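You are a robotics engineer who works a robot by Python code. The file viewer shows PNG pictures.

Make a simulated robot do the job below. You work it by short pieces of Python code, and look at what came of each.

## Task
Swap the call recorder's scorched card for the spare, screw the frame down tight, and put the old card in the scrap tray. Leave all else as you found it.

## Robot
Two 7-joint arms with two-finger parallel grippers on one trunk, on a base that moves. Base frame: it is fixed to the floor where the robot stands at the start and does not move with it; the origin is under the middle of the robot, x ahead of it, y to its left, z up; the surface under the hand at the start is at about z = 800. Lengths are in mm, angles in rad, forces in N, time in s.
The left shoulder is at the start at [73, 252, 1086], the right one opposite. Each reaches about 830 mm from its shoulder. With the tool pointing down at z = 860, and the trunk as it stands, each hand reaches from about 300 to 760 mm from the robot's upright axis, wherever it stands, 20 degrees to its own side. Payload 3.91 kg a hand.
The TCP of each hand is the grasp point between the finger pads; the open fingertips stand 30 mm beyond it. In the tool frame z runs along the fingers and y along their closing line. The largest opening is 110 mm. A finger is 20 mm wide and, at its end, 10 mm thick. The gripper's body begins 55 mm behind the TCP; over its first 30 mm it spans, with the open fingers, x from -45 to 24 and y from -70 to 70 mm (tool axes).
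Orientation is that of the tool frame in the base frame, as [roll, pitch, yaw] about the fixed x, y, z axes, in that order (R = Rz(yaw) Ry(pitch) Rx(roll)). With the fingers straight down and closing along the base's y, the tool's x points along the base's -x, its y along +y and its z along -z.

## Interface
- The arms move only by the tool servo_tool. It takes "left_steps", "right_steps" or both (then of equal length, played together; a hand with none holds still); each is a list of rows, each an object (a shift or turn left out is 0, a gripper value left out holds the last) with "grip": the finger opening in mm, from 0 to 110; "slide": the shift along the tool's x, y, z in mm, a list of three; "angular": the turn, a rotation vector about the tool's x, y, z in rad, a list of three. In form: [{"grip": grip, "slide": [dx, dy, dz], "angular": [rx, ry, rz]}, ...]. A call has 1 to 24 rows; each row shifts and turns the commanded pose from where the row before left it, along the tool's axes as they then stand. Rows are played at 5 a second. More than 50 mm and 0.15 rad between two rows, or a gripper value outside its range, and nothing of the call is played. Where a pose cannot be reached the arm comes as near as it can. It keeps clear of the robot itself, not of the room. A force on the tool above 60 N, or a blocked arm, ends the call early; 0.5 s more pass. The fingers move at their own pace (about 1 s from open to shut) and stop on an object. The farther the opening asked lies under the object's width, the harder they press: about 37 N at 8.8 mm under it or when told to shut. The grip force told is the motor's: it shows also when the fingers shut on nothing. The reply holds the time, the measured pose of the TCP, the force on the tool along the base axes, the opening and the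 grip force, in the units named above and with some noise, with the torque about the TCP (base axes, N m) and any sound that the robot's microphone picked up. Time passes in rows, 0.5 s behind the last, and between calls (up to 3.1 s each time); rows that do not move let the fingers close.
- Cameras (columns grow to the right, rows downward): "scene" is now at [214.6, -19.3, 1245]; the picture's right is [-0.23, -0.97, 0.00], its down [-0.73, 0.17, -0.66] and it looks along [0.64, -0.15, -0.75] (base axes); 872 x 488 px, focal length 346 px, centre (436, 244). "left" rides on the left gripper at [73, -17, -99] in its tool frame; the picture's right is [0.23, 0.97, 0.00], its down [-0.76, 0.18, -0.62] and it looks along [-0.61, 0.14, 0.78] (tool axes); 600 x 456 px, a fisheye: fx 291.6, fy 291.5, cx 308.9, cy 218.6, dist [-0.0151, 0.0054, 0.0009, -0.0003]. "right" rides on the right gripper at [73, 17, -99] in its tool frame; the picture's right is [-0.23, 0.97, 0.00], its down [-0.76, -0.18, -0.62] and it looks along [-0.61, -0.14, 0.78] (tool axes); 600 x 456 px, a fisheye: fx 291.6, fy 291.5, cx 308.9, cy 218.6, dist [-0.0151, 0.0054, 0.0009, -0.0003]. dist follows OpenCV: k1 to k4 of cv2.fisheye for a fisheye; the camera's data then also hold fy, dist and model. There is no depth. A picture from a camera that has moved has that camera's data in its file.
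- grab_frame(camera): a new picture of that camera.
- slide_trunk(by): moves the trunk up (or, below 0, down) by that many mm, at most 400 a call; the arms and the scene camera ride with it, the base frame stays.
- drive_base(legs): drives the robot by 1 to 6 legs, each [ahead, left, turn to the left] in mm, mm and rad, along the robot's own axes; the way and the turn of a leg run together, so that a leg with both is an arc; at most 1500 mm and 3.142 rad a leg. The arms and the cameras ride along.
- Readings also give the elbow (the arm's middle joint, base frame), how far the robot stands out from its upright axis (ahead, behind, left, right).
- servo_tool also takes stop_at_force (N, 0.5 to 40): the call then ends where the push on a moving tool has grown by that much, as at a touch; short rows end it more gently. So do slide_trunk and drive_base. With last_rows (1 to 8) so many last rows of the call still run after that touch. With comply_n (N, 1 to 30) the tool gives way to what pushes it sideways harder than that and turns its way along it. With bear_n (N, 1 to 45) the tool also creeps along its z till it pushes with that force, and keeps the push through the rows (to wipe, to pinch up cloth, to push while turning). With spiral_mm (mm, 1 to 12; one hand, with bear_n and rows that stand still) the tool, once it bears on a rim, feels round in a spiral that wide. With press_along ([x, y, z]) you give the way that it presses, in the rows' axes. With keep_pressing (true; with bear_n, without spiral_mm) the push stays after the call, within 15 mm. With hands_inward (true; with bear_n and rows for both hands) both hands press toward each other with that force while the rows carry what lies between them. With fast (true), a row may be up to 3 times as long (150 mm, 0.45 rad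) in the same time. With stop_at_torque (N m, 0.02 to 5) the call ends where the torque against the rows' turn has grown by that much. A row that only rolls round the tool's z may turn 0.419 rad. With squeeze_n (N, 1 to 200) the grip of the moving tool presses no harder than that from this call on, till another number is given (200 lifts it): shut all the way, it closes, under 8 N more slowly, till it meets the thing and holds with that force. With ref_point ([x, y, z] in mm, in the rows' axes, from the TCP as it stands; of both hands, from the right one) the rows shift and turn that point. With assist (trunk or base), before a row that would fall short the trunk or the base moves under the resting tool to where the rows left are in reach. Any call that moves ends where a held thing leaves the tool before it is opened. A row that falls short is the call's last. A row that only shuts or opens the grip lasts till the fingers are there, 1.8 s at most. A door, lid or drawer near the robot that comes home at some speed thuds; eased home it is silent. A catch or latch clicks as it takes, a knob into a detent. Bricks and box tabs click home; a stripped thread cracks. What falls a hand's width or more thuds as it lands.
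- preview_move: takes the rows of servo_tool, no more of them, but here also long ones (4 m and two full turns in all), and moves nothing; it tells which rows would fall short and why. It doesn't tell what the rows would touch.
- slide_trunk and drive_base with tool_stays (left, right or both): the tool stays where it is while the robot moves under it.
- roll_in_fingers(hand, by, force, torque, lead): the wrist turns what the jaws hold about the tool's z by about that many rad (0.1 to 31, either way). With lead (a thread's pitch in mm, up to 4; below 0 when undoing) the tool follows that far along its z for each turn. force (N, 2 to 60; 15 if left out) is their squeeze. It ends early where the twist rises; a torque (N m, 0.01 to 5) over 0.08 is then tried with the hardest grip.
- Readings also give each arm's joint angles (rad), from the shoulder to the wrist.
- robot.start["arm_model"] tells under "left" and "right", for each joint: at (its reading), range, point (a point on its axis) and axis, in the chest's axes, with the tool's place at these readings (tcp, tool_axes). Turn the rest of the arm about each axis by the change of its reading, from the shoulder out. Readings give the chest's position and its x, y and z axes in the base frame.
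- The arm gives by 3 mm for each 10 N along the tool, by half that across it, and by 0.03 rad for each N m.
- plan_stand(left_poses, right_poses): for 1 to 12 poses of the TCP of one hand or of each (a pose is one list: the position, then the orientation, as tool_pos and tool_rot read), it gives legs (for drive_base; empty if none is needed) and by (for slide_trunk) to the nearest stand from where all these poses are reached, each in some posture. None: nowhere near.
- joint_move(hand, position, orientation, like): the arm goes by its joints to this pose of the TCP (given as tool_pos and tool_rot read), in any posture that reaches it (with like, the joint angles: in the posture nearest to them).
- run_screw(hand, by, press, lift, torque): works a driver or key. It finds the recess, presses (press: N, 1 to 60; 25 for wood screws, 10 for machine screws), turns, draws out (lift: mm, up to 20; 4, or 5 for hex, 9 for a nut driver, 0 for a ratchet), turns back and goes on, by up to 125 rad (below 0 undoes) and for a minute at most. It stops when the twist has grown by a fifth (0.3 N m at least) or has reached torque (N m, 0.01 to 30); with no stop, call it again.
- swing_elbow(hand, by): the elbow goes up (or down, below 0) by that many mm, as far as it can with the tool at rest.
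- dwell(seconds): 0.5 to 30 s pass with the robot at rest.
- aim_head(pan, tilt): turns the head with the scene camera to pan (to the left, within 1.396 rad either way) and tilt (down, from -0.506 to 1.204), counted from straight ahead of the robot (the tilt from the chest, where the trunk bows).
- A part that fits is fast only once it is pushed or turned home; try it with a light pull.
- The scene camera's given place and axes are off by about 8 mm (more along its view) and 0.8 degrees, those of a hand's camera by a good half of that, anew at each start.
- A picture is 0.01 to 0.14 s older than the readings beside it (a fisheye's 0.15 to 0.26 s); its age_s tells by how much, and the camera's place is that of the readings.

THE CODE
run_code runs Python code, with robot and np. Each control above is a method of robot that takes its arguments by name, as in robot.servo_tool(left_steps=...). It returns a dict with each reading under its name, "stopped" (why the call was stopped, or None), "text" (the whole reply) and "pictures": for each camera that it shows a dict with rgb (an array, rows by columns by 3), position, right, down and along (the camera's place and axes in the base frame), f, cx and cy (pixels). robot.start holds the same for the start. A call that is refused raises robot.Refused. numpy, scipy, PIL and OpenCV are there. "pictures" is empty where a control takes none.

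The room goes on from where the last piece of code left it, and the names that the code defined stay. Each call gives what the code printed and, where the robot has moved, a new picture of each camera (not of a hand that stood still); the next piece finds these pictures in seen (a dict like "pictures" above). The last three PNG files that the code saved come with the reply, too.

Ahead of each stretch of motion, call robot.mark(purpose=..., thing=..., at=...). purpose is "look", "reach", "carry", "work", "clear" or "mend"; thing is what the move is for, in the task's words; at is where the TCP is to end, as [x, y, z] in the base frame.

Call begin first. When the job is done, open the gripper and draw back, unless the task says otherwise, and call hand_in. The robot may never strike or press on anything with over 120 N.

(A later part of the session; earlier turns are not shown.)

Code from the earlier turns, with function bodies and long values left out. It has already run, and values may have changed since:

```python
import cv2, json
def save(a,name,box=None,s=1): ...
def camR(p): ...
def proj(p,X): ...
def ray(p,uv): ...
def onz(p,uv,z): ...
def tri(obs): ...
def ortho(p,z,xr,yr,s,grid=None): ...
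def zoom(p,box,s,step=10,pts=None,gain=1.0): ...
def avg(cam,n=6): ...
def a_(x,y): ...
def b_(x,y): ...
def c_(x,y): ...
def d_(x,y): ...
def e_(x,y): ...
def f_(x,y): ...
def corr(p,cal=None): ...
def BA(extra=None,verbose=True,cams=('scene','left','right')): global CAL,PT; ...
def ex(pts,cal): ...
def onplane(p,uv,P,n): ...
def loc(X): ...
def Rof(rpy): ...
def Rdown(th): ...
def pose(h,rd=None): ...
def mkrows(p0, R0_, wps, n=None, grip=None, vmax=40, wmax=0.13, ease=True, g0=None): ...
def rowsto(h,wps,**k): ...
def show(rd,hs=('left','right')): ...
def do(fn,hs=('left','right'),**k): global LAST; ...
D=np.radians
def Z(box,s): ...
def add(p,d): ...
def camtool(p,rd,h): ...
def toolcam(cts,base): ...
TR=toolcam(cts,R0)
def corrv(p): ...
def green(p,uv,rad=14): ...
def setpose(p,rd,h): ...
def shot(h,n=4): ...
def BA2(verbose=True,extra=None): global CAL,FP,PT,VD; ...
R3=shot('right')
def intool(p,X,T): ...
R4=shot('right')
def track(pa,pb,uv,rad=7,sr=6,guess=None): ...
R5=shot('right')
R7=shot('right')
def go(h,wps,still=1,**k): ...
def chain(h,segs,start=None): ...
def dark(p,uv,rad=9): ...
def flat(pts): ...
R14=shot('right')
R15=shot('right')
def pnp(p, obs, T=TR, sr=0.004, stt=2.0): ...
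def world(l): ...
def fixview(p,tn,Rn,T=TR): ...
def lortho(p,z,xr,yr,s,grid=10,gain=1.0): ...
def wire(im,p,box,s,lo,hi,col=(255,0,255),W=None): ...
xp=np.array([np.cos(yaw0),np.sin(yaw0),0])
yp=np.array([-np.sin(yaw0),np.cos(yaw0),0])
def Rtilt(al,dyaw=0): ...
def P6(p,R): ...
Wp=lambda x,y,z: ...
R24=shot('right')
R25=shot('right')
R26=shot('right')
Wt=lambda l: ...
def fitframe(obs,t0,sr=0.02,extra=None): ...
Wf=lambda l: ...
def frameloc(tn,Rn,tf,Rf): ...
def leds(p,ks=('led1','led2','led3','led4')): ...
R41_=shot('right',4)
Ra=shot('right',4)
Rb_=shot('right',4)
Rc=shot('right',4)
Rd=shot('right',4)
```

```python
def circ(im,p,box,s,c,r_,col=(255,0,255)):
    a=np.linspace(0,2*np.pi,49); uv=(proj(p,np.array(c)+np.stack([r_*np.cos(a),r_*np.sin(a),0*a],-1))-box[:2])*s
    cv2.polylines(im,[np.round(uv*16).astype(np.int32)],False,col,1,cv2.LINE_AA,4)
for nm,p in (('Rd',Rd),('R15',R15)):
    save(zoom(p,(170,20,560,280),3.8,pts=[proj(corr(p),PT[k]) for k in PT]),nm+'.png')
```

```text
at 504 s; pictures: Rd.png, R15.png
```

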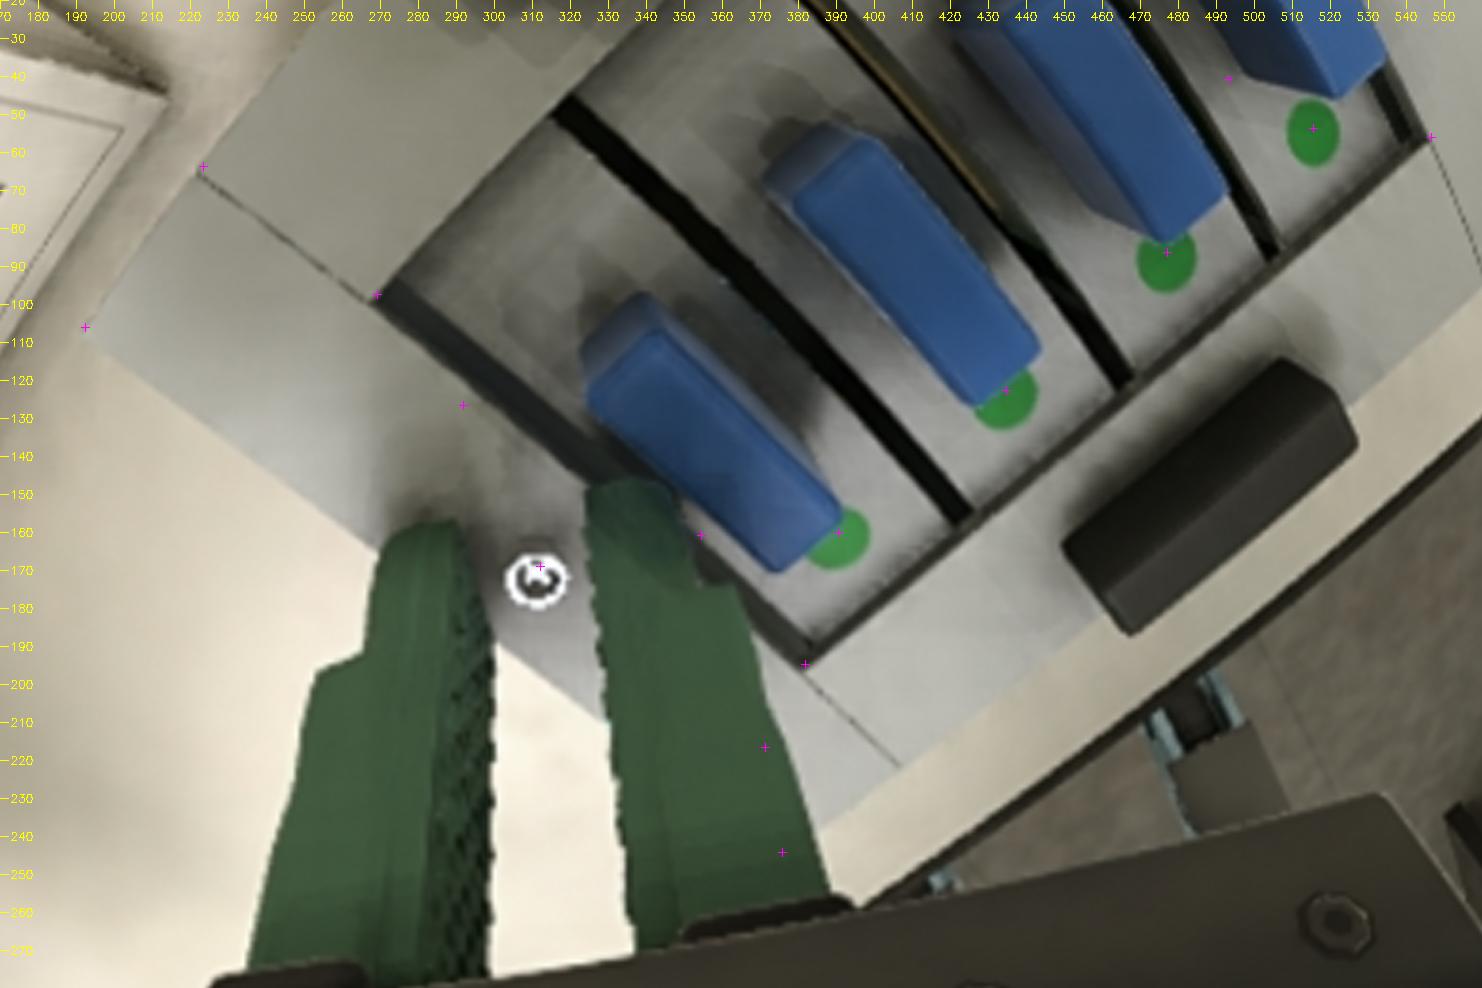

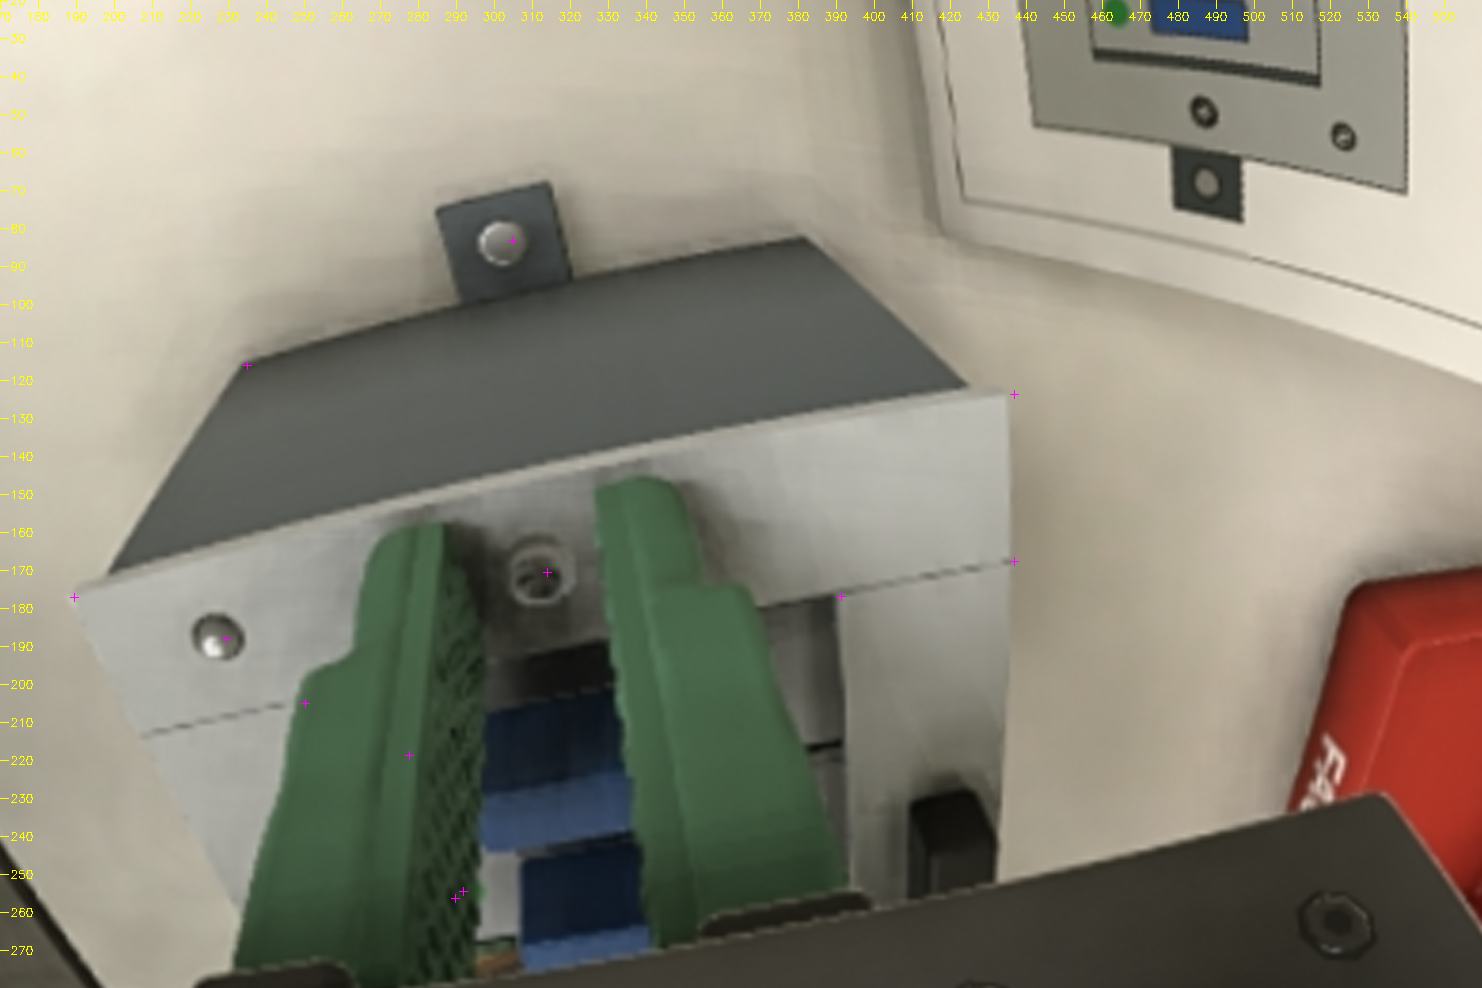

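```python
g=Z((170,20),3.8)
td,Rd_=pnp(Rd,[('led1',g(837,538)),('led2',g(1003,398)),('led3',g(1166,260)),('led4',green(Rd,(515.5,55),9)),('winBL',g(371,301)),('winFL',g(801,671)),('seamBL',g(198,173)),('winFR',g(1428,142))],sr=0.003)
t15,R15_=pnp(R15,[('pinL',g(218,636)),('winBL',g(836,595)),('seamBL',g(1010,562)),('boltL',g(502,243)),(world([-63.7,61,903.5]),g(138,736))],sr=0.003)
print(td.round(2),t15.round(2))
sc=world([0,74.1,0])[:2]; ims=[]
for p,tt,RR in ((R15,t15,R15_),(Rd,td,Rd_)):
    V=fixview(p,tt,RR); box=(295,152,329,188); im=zoom(p,box,22,gain=1.4)
    circ(im,V,box,22,[*sc,903.5],4.4); circ(im,V,box,22,[*sc,906.8],3.6,(0,255,255)); ims.append(im)
    print((RR.T@(np.array([*sc,903.5])-tt)).round(2))
save(np.hstack(ims),'a.png')
```

```text
pnp shift [ 0.23 -0.81 -0.64] [-0.5  0.8 -0.9] res [0.6  0.33 0.41 0.14 0.29 0.22 0.08 0.62]
pnp shift [ 0.88 -0.55 -0.29] [-1.4  2.6 -4.8] res [0.19 0.15 0.32 1.61 0.35]
[516.13  47.49 934.16] [516.18  47.85 934.81]
[-2.000e-02  2.300e-01  3.131e+01]
[-0.09 -0.29 30.66]
at 504 s; pictures: a.png
```

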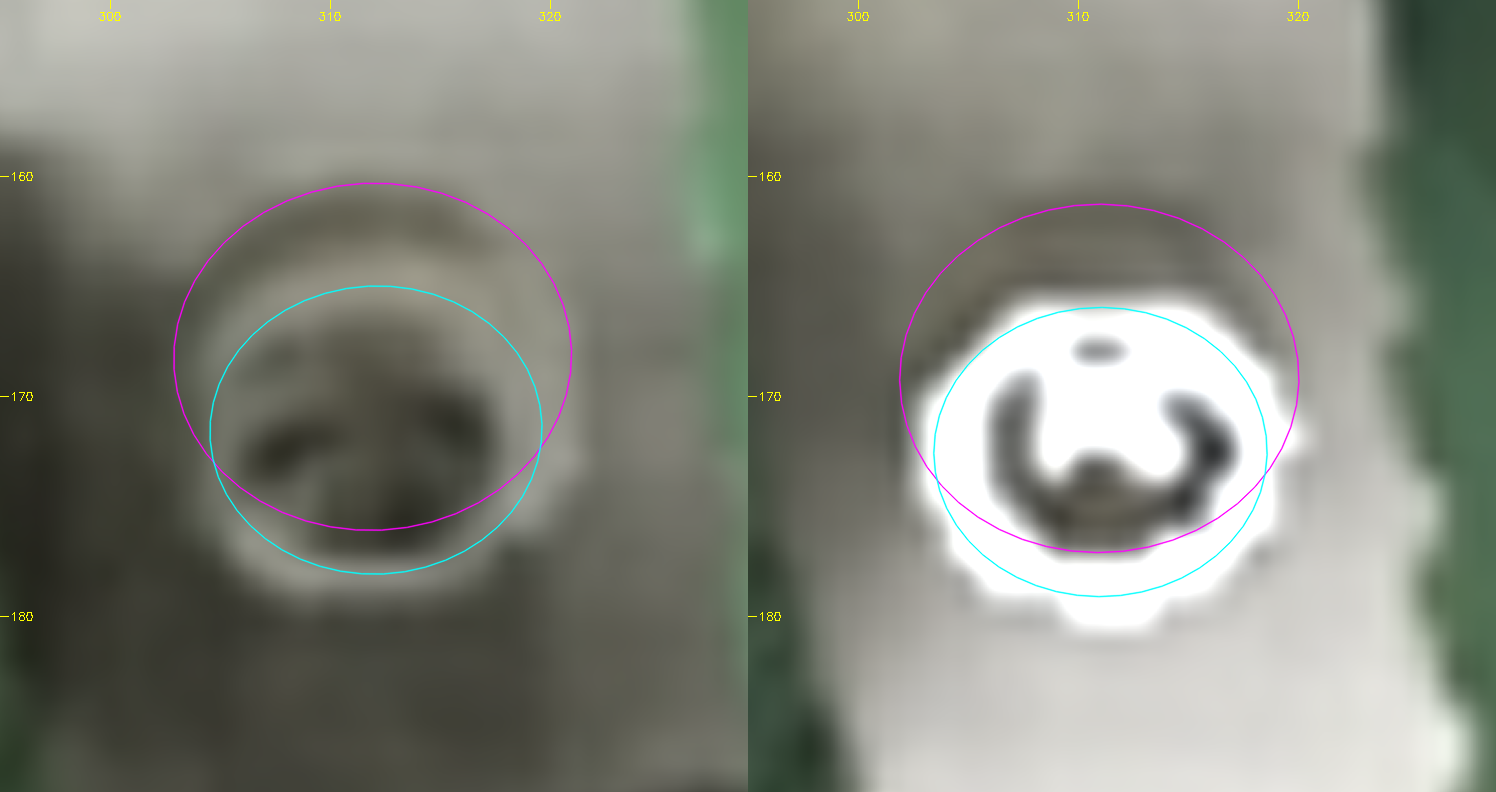

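```python
r=do(robot.servo_tool,hs=['right'],right_steps=[{'slide':[0,-0.1,-0.7],'grip':0},{},{},{},{}],squeeze_n=200)
Re0=shot('right',4)
r=do(robot.servo_tool,hs=['right'],right_steps=[{'angular':[0,0,0.2]}]*5,stop_at_torque=0.1)
Re=shot('right',4)
save(np.hstack([zoom(Re0,(290,150,335,195),16,gain=1.0),zoom(Re,(290,150,335,195),16,gain=1.0)]),'a.png')
```

```text
t 506.0 stopped: None
right [516.   48.3 934.8] th 156.2 z [ 0.008  0.004 -1.   ] F [-1.2, 0.1, -0.3] T [0.03, -0.01, -0.03] grip 7.7 37.1 q [2.075, 0.049, -1.414, 1.367, -1.639, 1.709, 1.724]
  > right joints allow a turn about the tool's z of: [1.222, -4.712]
t 506.9 stopped: stopped in row 3 (right hand): the torque grew by the amount asked; the commanded pose is now the measured one
right [515.5  48.3 935. ] th 145.6 z [ 0.006  0.002 -1.   ] F [-1.0, -0.1, 0.5] T [-0.05, 0.11, -0.03] grip 7.3 36.8 q [2.073, 0.045, -1.41, 1.361, -1.641, 1.716, 1.906]
  > right joints allow a turn about the tool's z of: [1.047, -4.887]
  > stopped in row 3 (right hand): the torque grew by the amount asked; the commanded pose is now the measured one
at 507 s; pictures: scene, right, a.png
```

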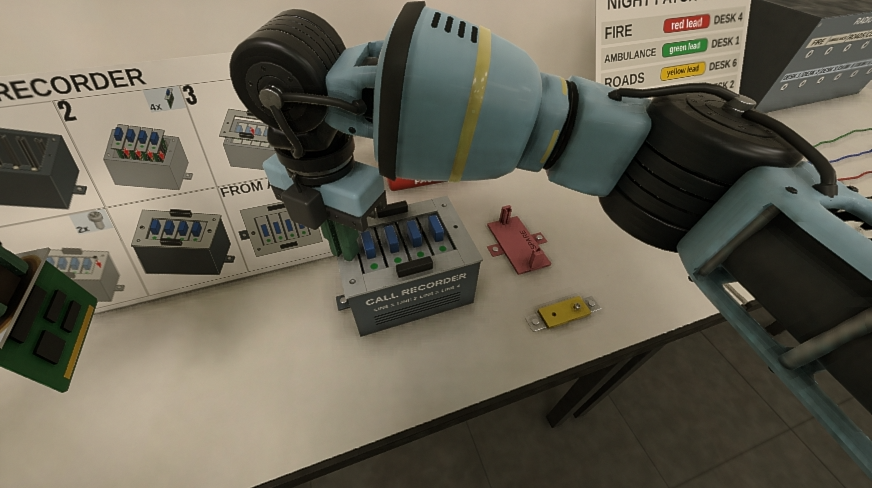

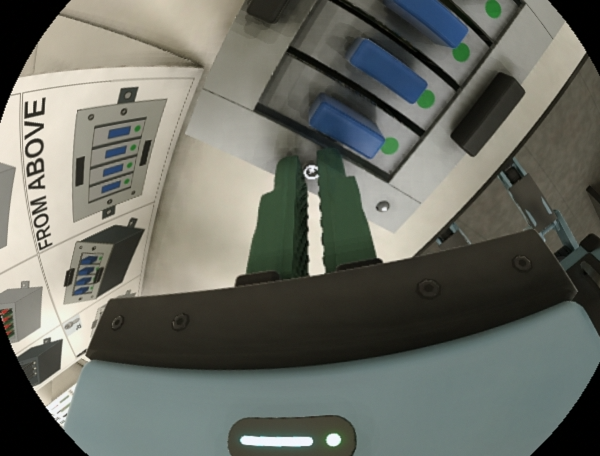

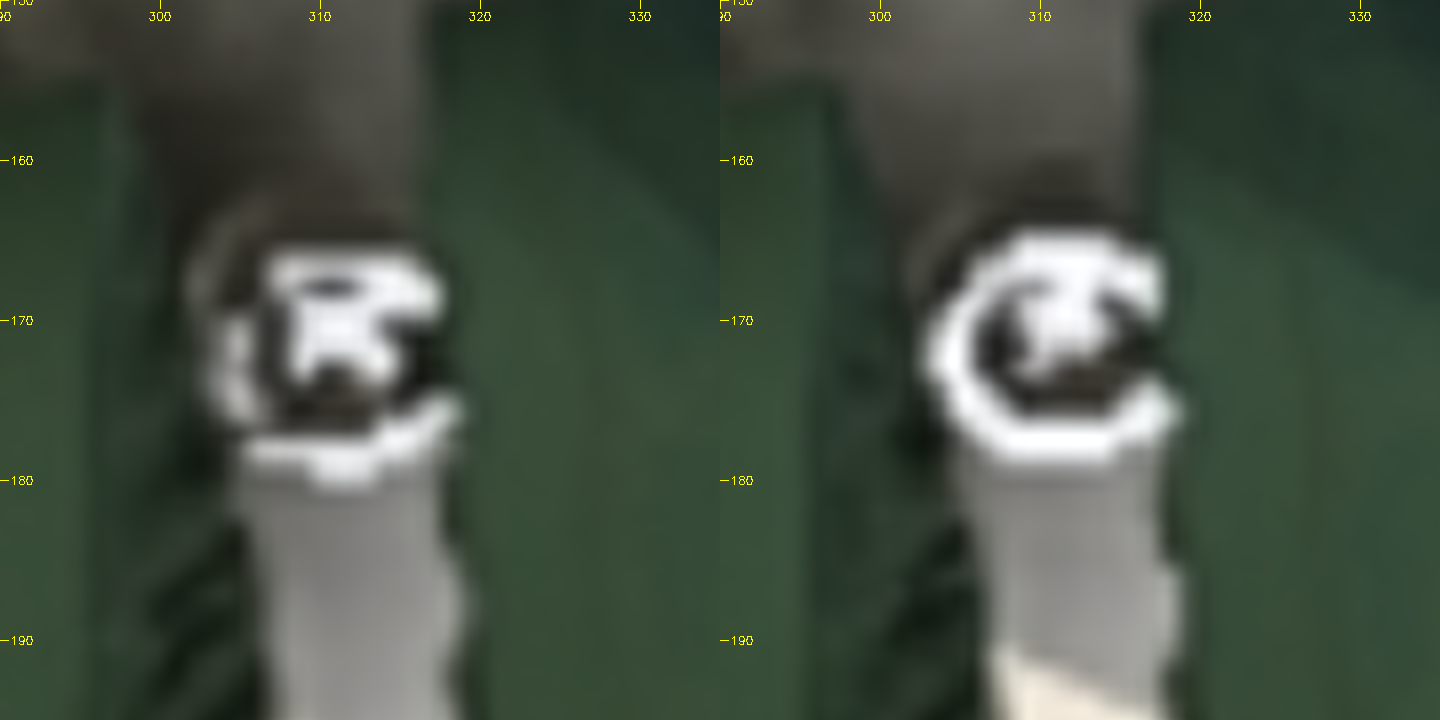

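```python
r=do(robot.servo_tool,hs=['right'],right_steps=[{'angular':[0,0,0.2]}]*4,stop_at_torque=0.2)
Rf_=shot('right',4)
save(np.hstack([zoom(Re,(290,150,335,195),16,gain=1.0),zoom(Rf_,(290,150,335,195),16,gain=1.3)]),'a.png')
```

```text
t 508.5 stopped: None
right [515.4  48.3 935. ] th 99.9 z [ 0.01   0.003 -1.   ] F [0.2, -0.8, 2.3] T [0.04, 0.02, -0.05] grip 7.8 36.6 q [2.061, 0.044, -1.395, 1.363, -1.66, 1.728, 2.707]
  > right joints allow a turn about the tool's z of: [0.349, -5.585]
at 509 s; pictures: scene, right, a.png
```

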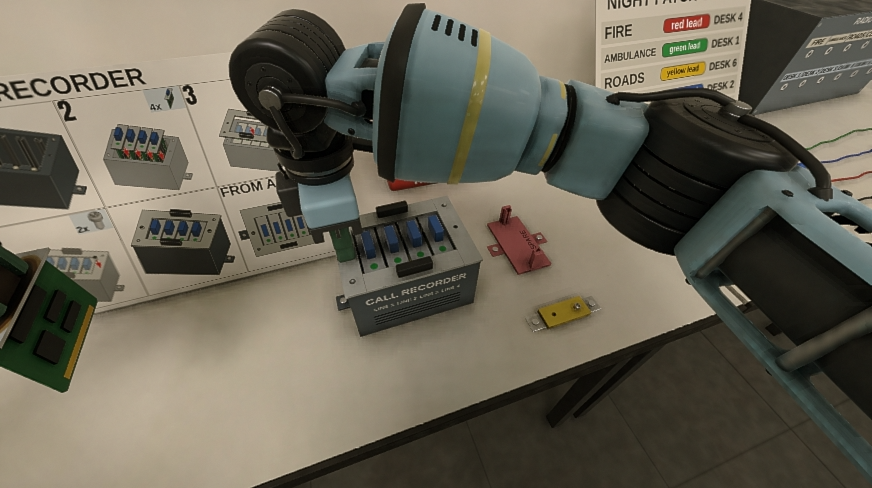

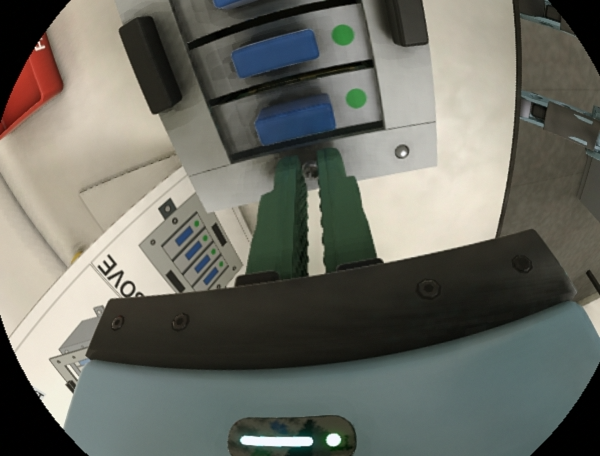

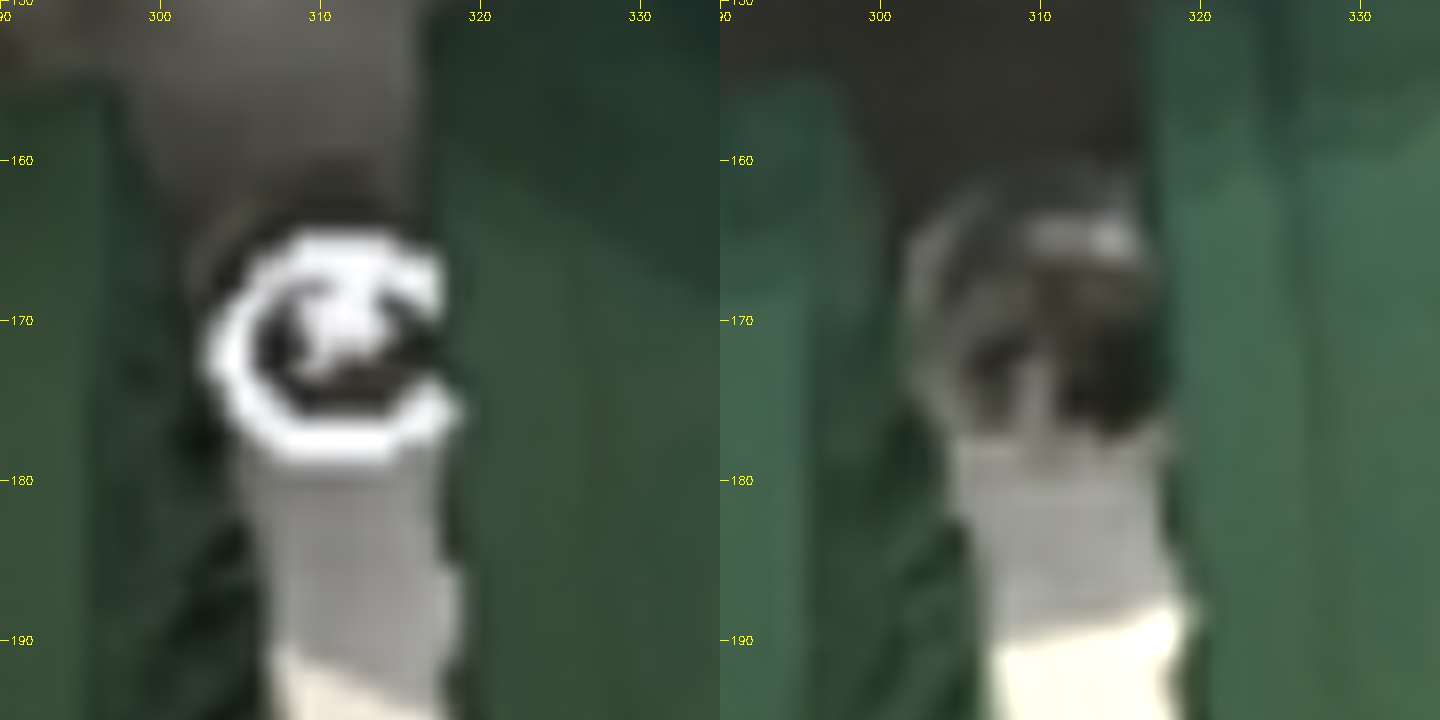

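```python
def headpatch(p,uvc,ztool,s=24,half=5.5):
    # rectified patch in the recorder's axes about the head's top centre
    t,R=p['tool']; ct=corr(TR); c=onz(ct,uvc,ztool); a=np.arange(half,-half,-1/s)
    XX,YY=np.meshgrid(a,a,indexing='ij'); W=XX[...,None]*(R.T@xp)+YY[...,None]*(R.T@yp)+c
    uv=proj(ct,W).astype(np.float32); im=cv2.remap(p['rgb'].astype(np.float32),uv[...,0],uv[...,1],cv2.INTER_CUBIC)
    im=np.clip(im*min(2.0,235/np.percentile(im,97)),0,255).astype(np.uint8); n=im.shape[0]
    for q in ((n//2,0,n//2,14),(n//2,n-14,n//2,n),(0,n//2,14,n//2),(n-14,n//2,n,n//2)): cv2.line(im,q[:2],q[2:],(255,0,255),1)
    return im
row1=[headpatch(R4,(311.4,171),28),headpatch(R3,(313.4,172.8),28.5),headpatch(R15,(312.2,172),28),headpatch(R14,(307.3,157.2),41.5),headpatch(R5,(311,171.8),28),headpatch(R7,(310.8,171.8),28)]
row2=[headpatch(R41_,(312,173.3),27.5),headpatch(Ra,(311.3,173.3),27.5),headpatch(Rb_,(311.3,173.3),27.5),headpatch(Rc,(311.7,173.3),27.5),headpatch(Rd,(311,172.5),27.5),headpatch(Re0,(311,172.4),27.5)]
row3=[headpatch(Re,(311.3,171.6),28),headpatch(Rf_,(310.8,171.3),28)]+[np.zeros_like(row1[0])]*4
save(np.vstack([np.hstack(row1),np.hstack(row2),np.hstack(row3)]),'a.png')
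save(np.hstack([zoom(Rf_,(20,180,140,300),6,gain=1.1),zoom(R26,(520,200,600,320),6,gain=1.1)]),'b.png')
print(onz(corr(Rf_),(78,252),815).round(),onz(corr(R26),(592,272),815).round(),onz(corr(R26),(572,280),815).round())
print(tri([(corr(Rf_),(78,252)),(corr(R24),(584,263))]))
```

```text
[847. 190. 815.] [840. 297. 815.] [846. 233. 815.]
(array([728.34383396, 115.16199796, 892.14736608]), [1.2735184217507618, 1.2735184217508484])
at 509 s; pictures: a.png, b.png
```

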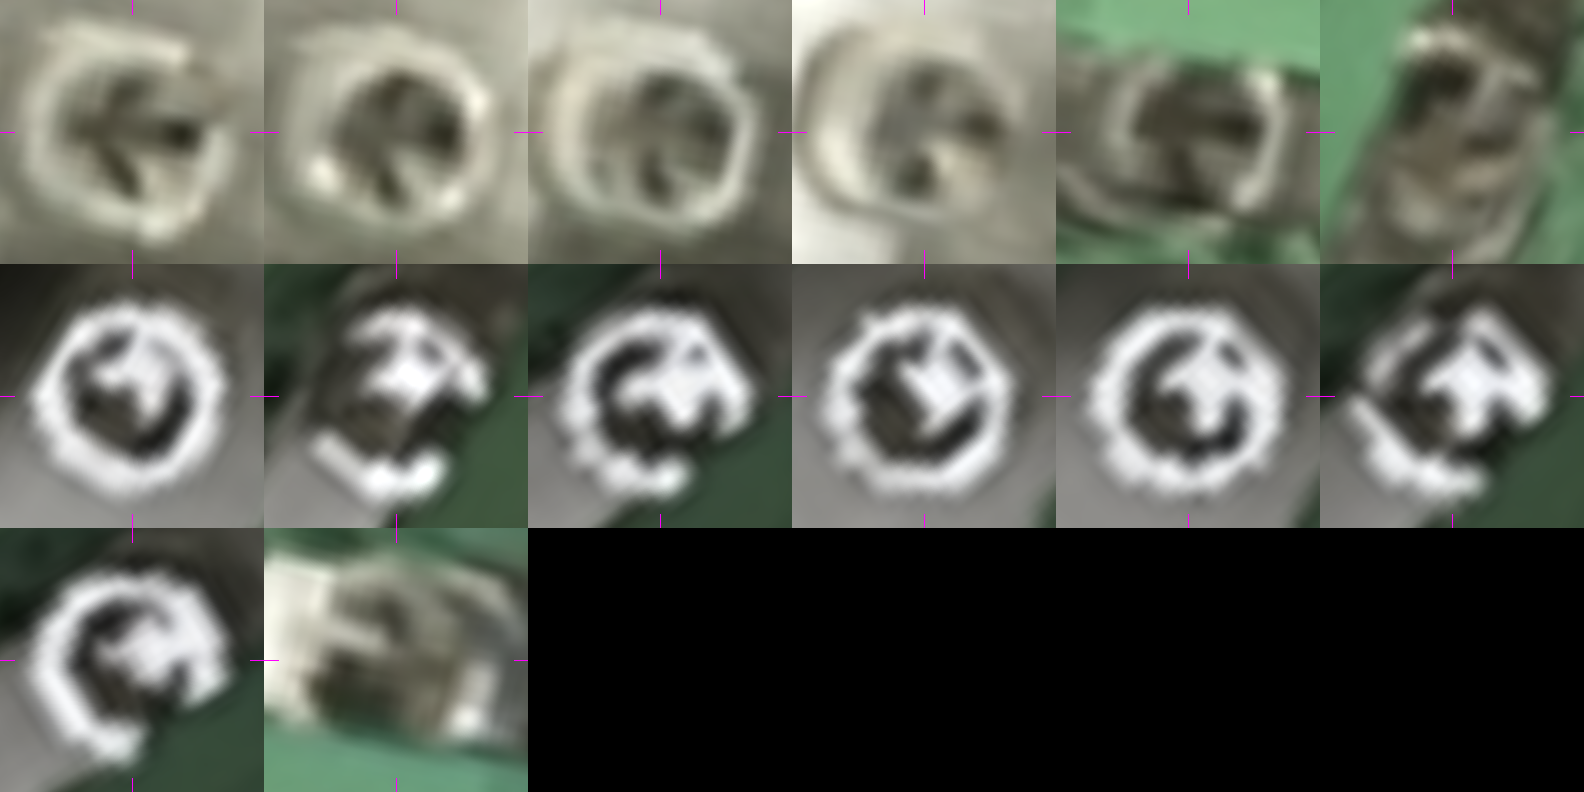

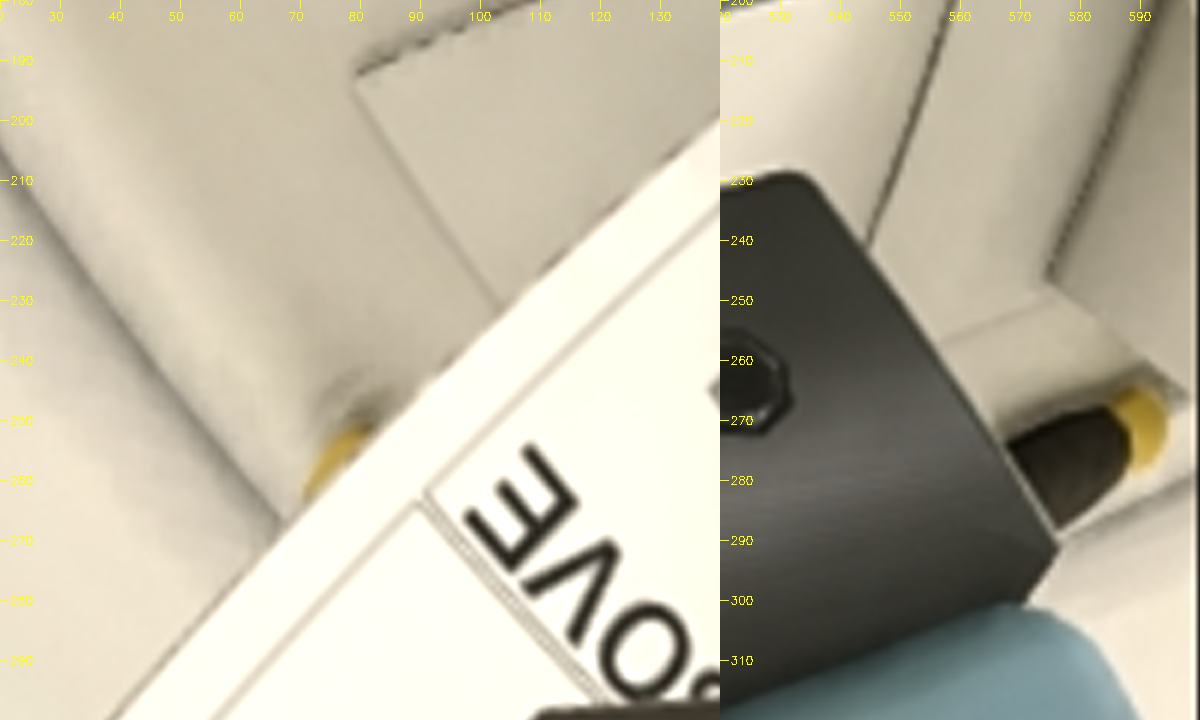

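```python
ps=avg('scene',4); pr=shot('right',3); pl=shot('left',3)
save(ps['rgb'],'s.png',s=1.6); save(pr['rgb'],'r.png',s=1.6); save(pl['rgb'],'l.png',s=1.6)
```

```text
at 509 s; pictures: s.png, r.png, l.png
```

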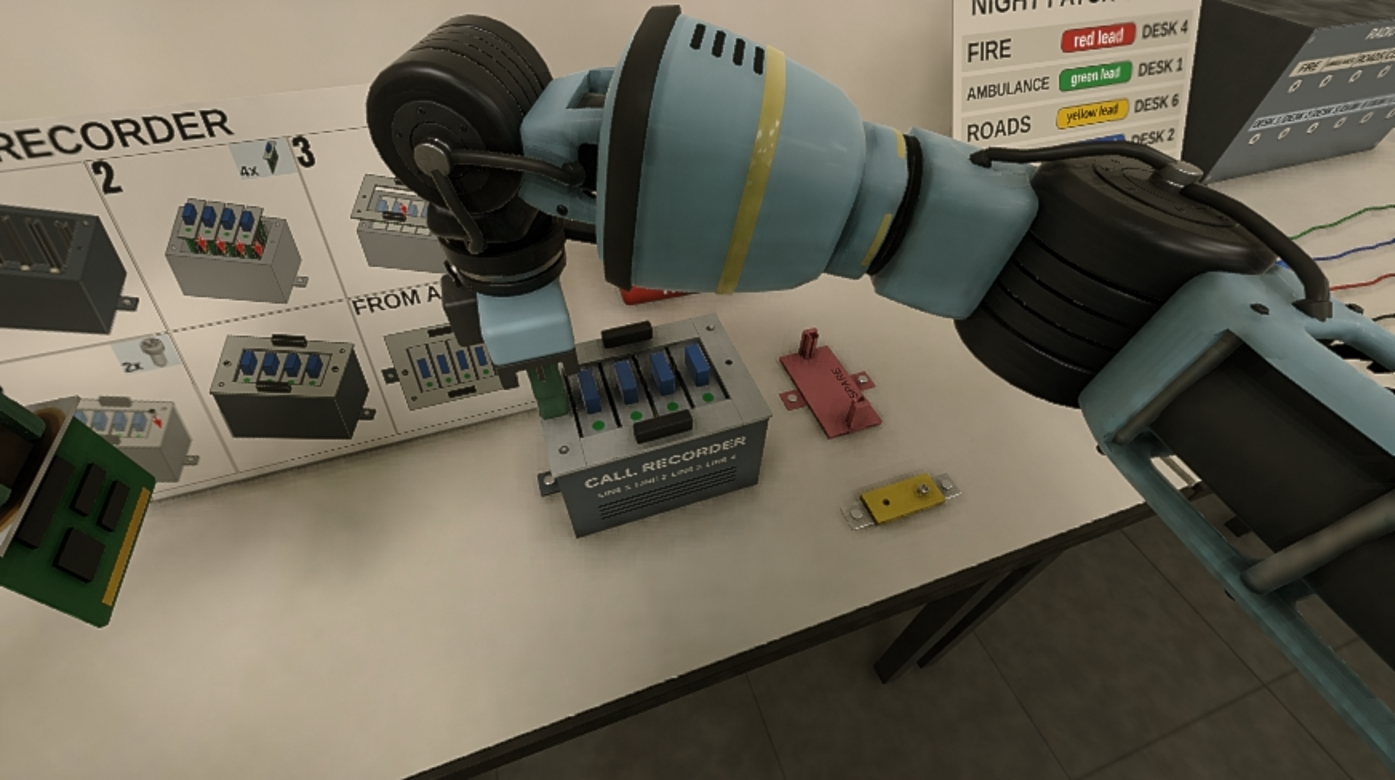

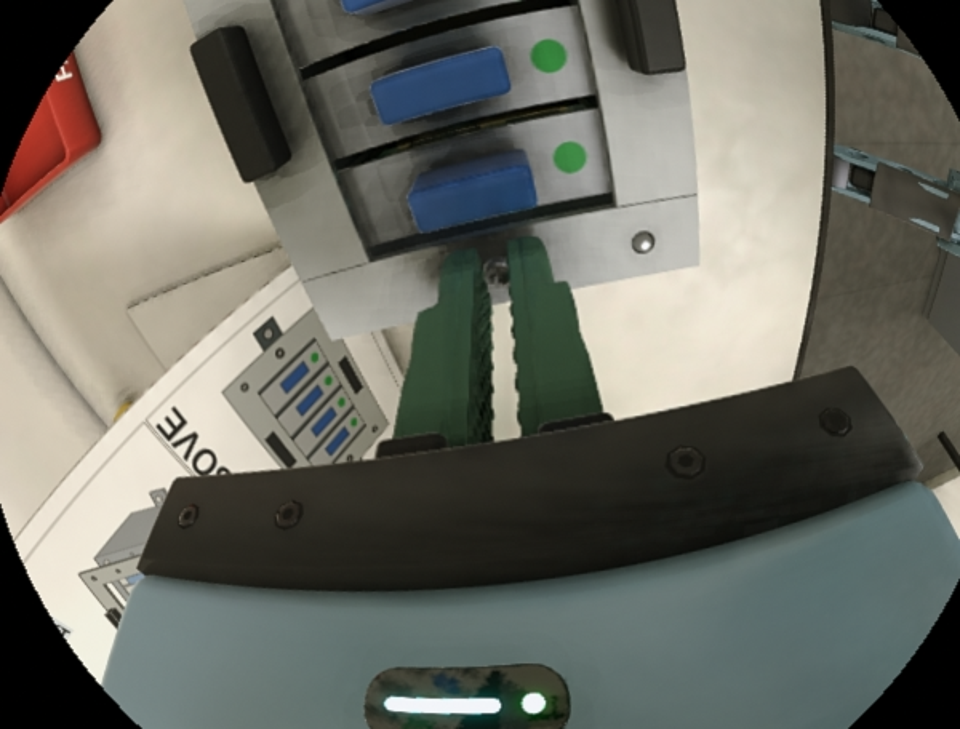

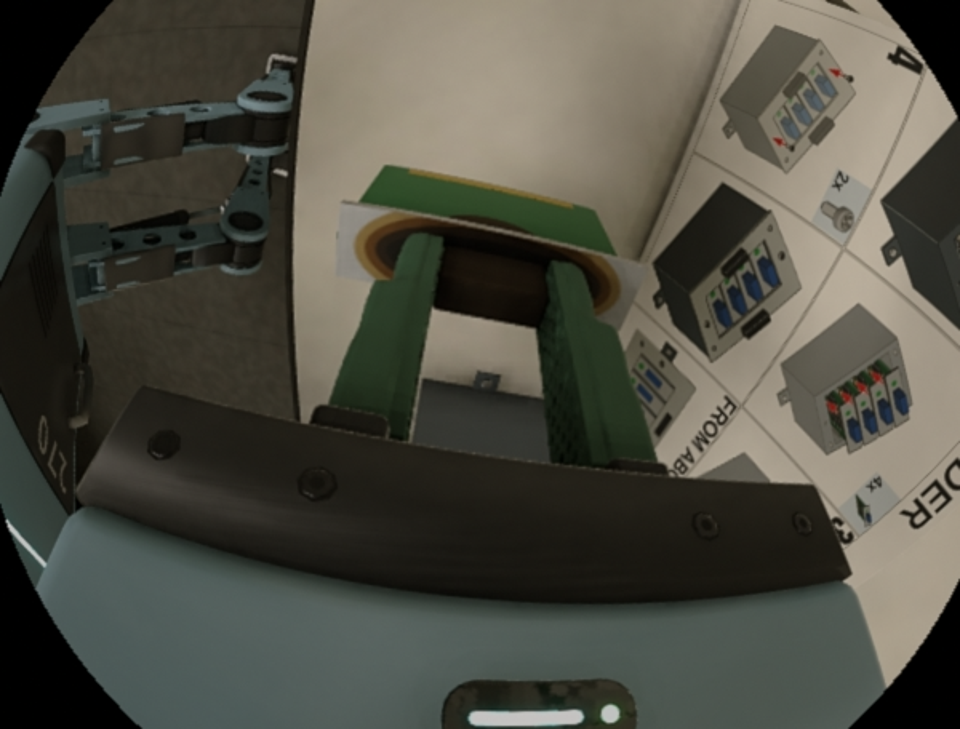

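```python
pics={k:v for k,v in globals().items() if isinstance(v,dict) and 'rgb' in v and 'position' in v}
X=np.array([845,245,815.])
out=[]
for k,p in pics.items():
    try:
        o=np.asarray(p['position'],float); uv=proj(p,X)
        t=(90-o[1])/(X[1]-o[1]) if abs(X[1]-o[1])>1 else -1
        q=o+t*(X-o); px=606+(q[2]-800)*144/260
        vis=(t>0 and t<1 and q[0]>px-15)
        H,W=p['rgb'].shape[:2]
        if 0<uv[0]<W and 0<uv[1]<H and vis: out.append(k); print(k,p.get('cam'),o.round(),uv.round(),round(q[0]-px))
    except Exception as e: pass
print(len(pics),list(pics))
```

```text
R7 right [ 472.  -75. 1034.] [566. 261.] -9
R8 right [ 474. -126. 1037.] [414. 350.] 24
R9 right [ 474. -126. 1041.] [414. 347.] 24
R10 right [ 473. -126. 1034.] [415. 350.] 25
R11 right [ 473. -129. 1040.] [411. 346.] 25
R12 right [ 376. -257.  960.] [564. 344.] 61
R13 right [ 375. -256.  938.] [567. 353.] 64
R18 right [ 369. -222.  959.] [552. 350.] 46
R19 right [ 370. -220.  940.] [555. 358.] 49
V7 right [ 477.  -79. 1029.] [570. 257.] -2
V8 right [ 480. -126. 1032.] [417. 349.] 28
R24 right [ 509. -213. 1051.] [568. 272.] 73
R25 right [ 509. -213. 1051.] [568. 271.] 73
R26 right [ 511. -215. 1019.] [573. 282.] 80
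R35 right [ 369. -221.  956.] [553. 352.] 46
V18 right [ 375. -225.  953.] [554. 348.] 51
V19 right [ 376. -223.  934.] [558. 355.] 53
R36 right [ 369. -222.  940.] [555. 358.] 50
88 ['p', 'S1', 'S2', 'S3', 'S4', 'L0', 'R0', 'S0', 'c0', 'c3', 'cl', 'R1', 'L1', 'S5', 'cr', 'c5', 'R2', 'Rb', 'R3', 'R4', 'R5', 'R6', 'R7', 'R8', 'R9', 'R10', 'R11', 'R12', 'R13', 'R14', 'R15', 'R16', 'R17', 'R18', 'R19', 'V16', 'V7', 'V8', 'Vb', 'V3', 'V1', 'V', 'S6', 'R20', 'V20', 'R21', 'R22', 'R23', 'R24', 'L2', 'L3', 'S7', 'R25', 'R26', 'R27', 'S8', 'c8', 'R28', 'R29', 'R30', 'R31', 'S9', 'c9', 'R32', 'R33', 'R34', 'R35', 'S10', 'V18', 'V19', 'V27', 'V28', 'R36', 'R37', 'R38', 'R39', 'R40', 'R41_', 'Ra', 'Rb_', 'Rc', 'Rd', 'Re0', 'Re', 'Rf_', 'ps', 'pr', 'pl']
at 509 s; pictures: none, as the robot has not moved
```

```python
ims=[]
for k in ['R24','R25','R26','R12','R13','R18']:
    p=pics[k]; uv=proj(p,X); box=(int(min(uv[0]-50,500)),int(uv[1]-55),int(min(uv[0]-50,500))+100,int(uv[1]+45))
    ims.append(zoom(p,box,5,step=20,pts=[uv],gain=1.3))
save(np.vstack([np.hstack(ims[:3]),np.hstack(ims[3:])]),'a.png')
save(R25['rgb'],'b.png',s=2)
```

```text
at 509 s; pictures: a.png, b.png
```

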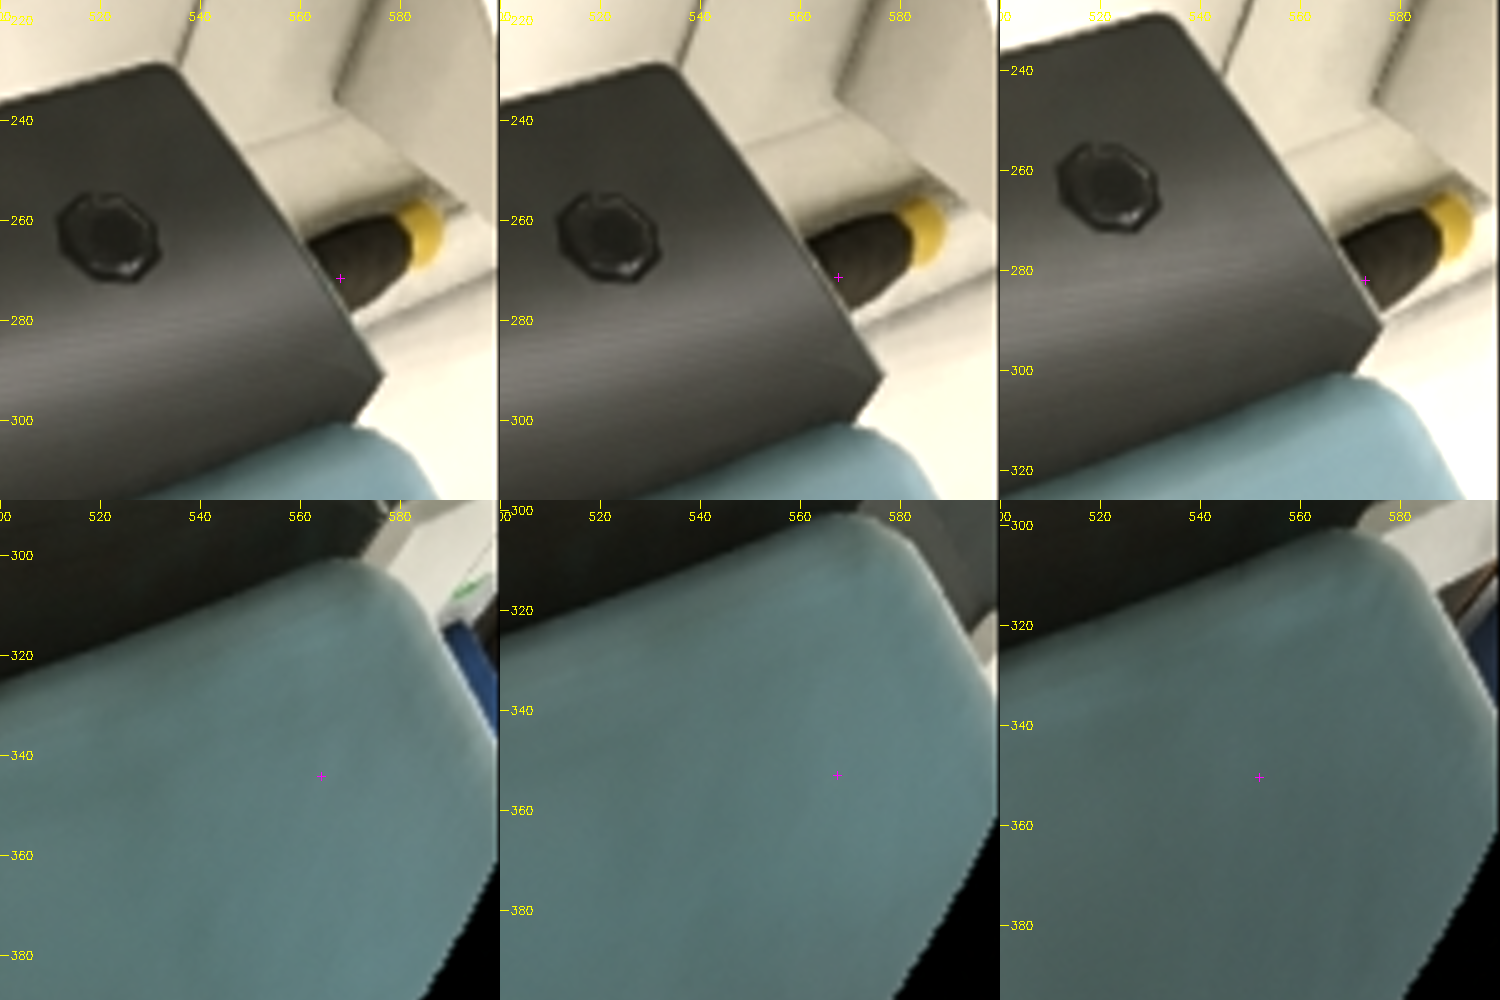

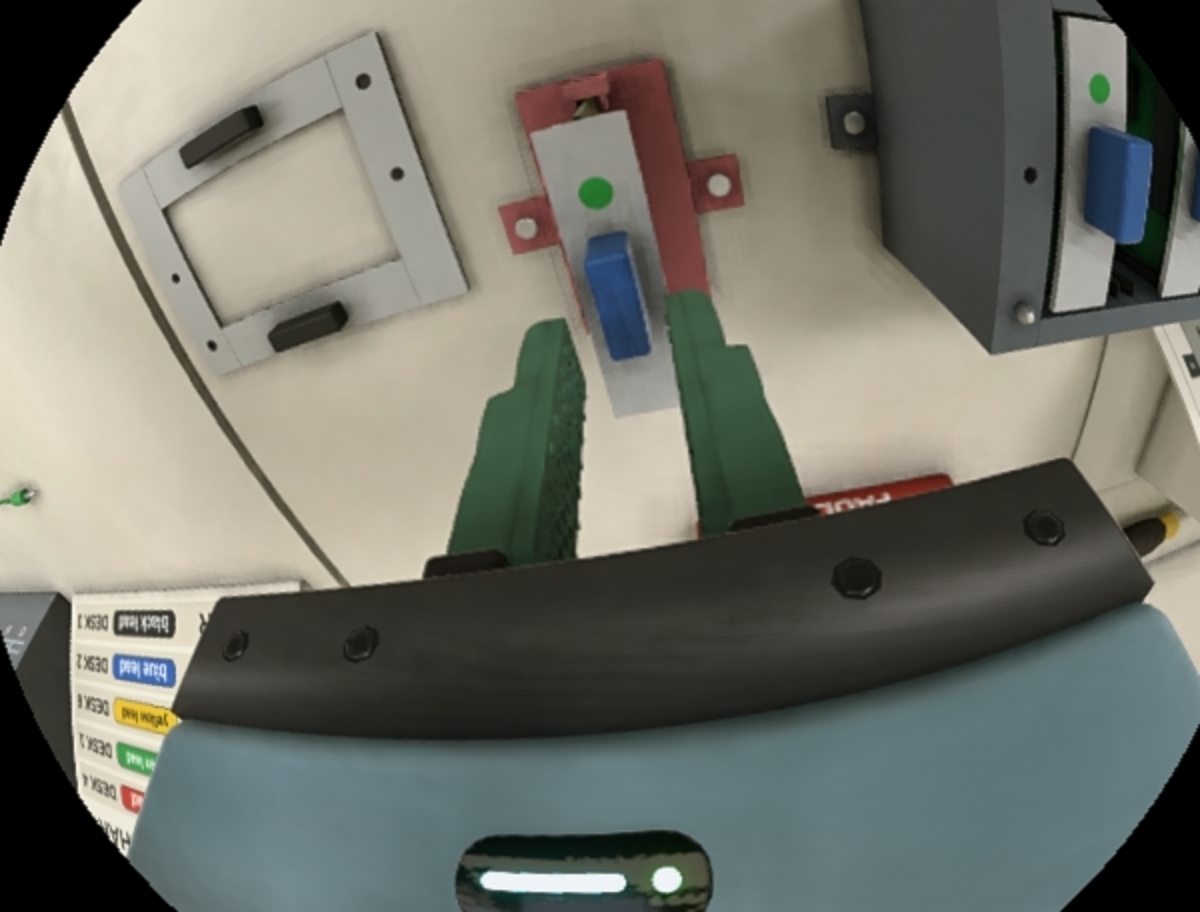

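```python
p0,R0_=pose('right')
hx=PT['hole2'][:2]+(-0.7*xp+-0.4*yp)[:2]
hov=np.array([hx[0],hx[1],856.])
rows=[{'grip':17.0}]
rows+=chain('right',[([(p0+[0,0,37],Rdown(D(102)))],dict(n=2,ease=False)),
   ([([505,-40,985],Rdown(D(146))),([480,-170,975],Rdown(D(196))),([455,-250,908],Rdown(D(233))),(hov,Rdown(D(250)))],dict(wmax=0.146,n=19))])
rows+=[{},{}]
print(len(rows),max(np.linalg.norm(r.get('angular',[0])) for r in rows),max(np.linalg.norm(r.get('slide',[0])) for r in rows))
pv=robot.preview_move(right_steps=rows); print(pv['text'][:600])
```

```text
24 0.14350484960842297 25.84345757726102
every row is in reach
at 509 s; pictures: scene
```

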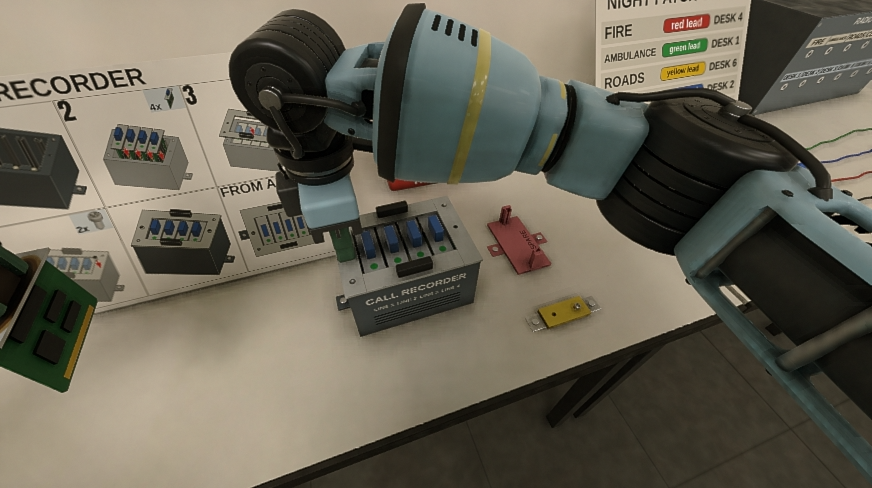

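```python
robot.mark(purpose='reach',thing='second frame screw in the screw rest',at=[float(v) for v in hov])
do(robot.servo_tool,hs=['right'],right_steps=rows)
R42=shot('right',5); save(R42['rgb'],'r.png',s=2)
```

```text
t 513.8 stopped: None
right [ 449.4 -260.2  855.9] th -110.3 z [ 0.     0.003 -1.   ] F [0.3, -0.5, 0.0] T [0.04, -0.01, -0.02] grip 16.6 0.0 q [1.93, 1.0, -1.484, 2.07, -1.682, 1.562, -0.15]
  > right joints allow a turn about the tool's z of: [3.142, -2.793]
at 514 s; pictures: scene, right, r.png
```

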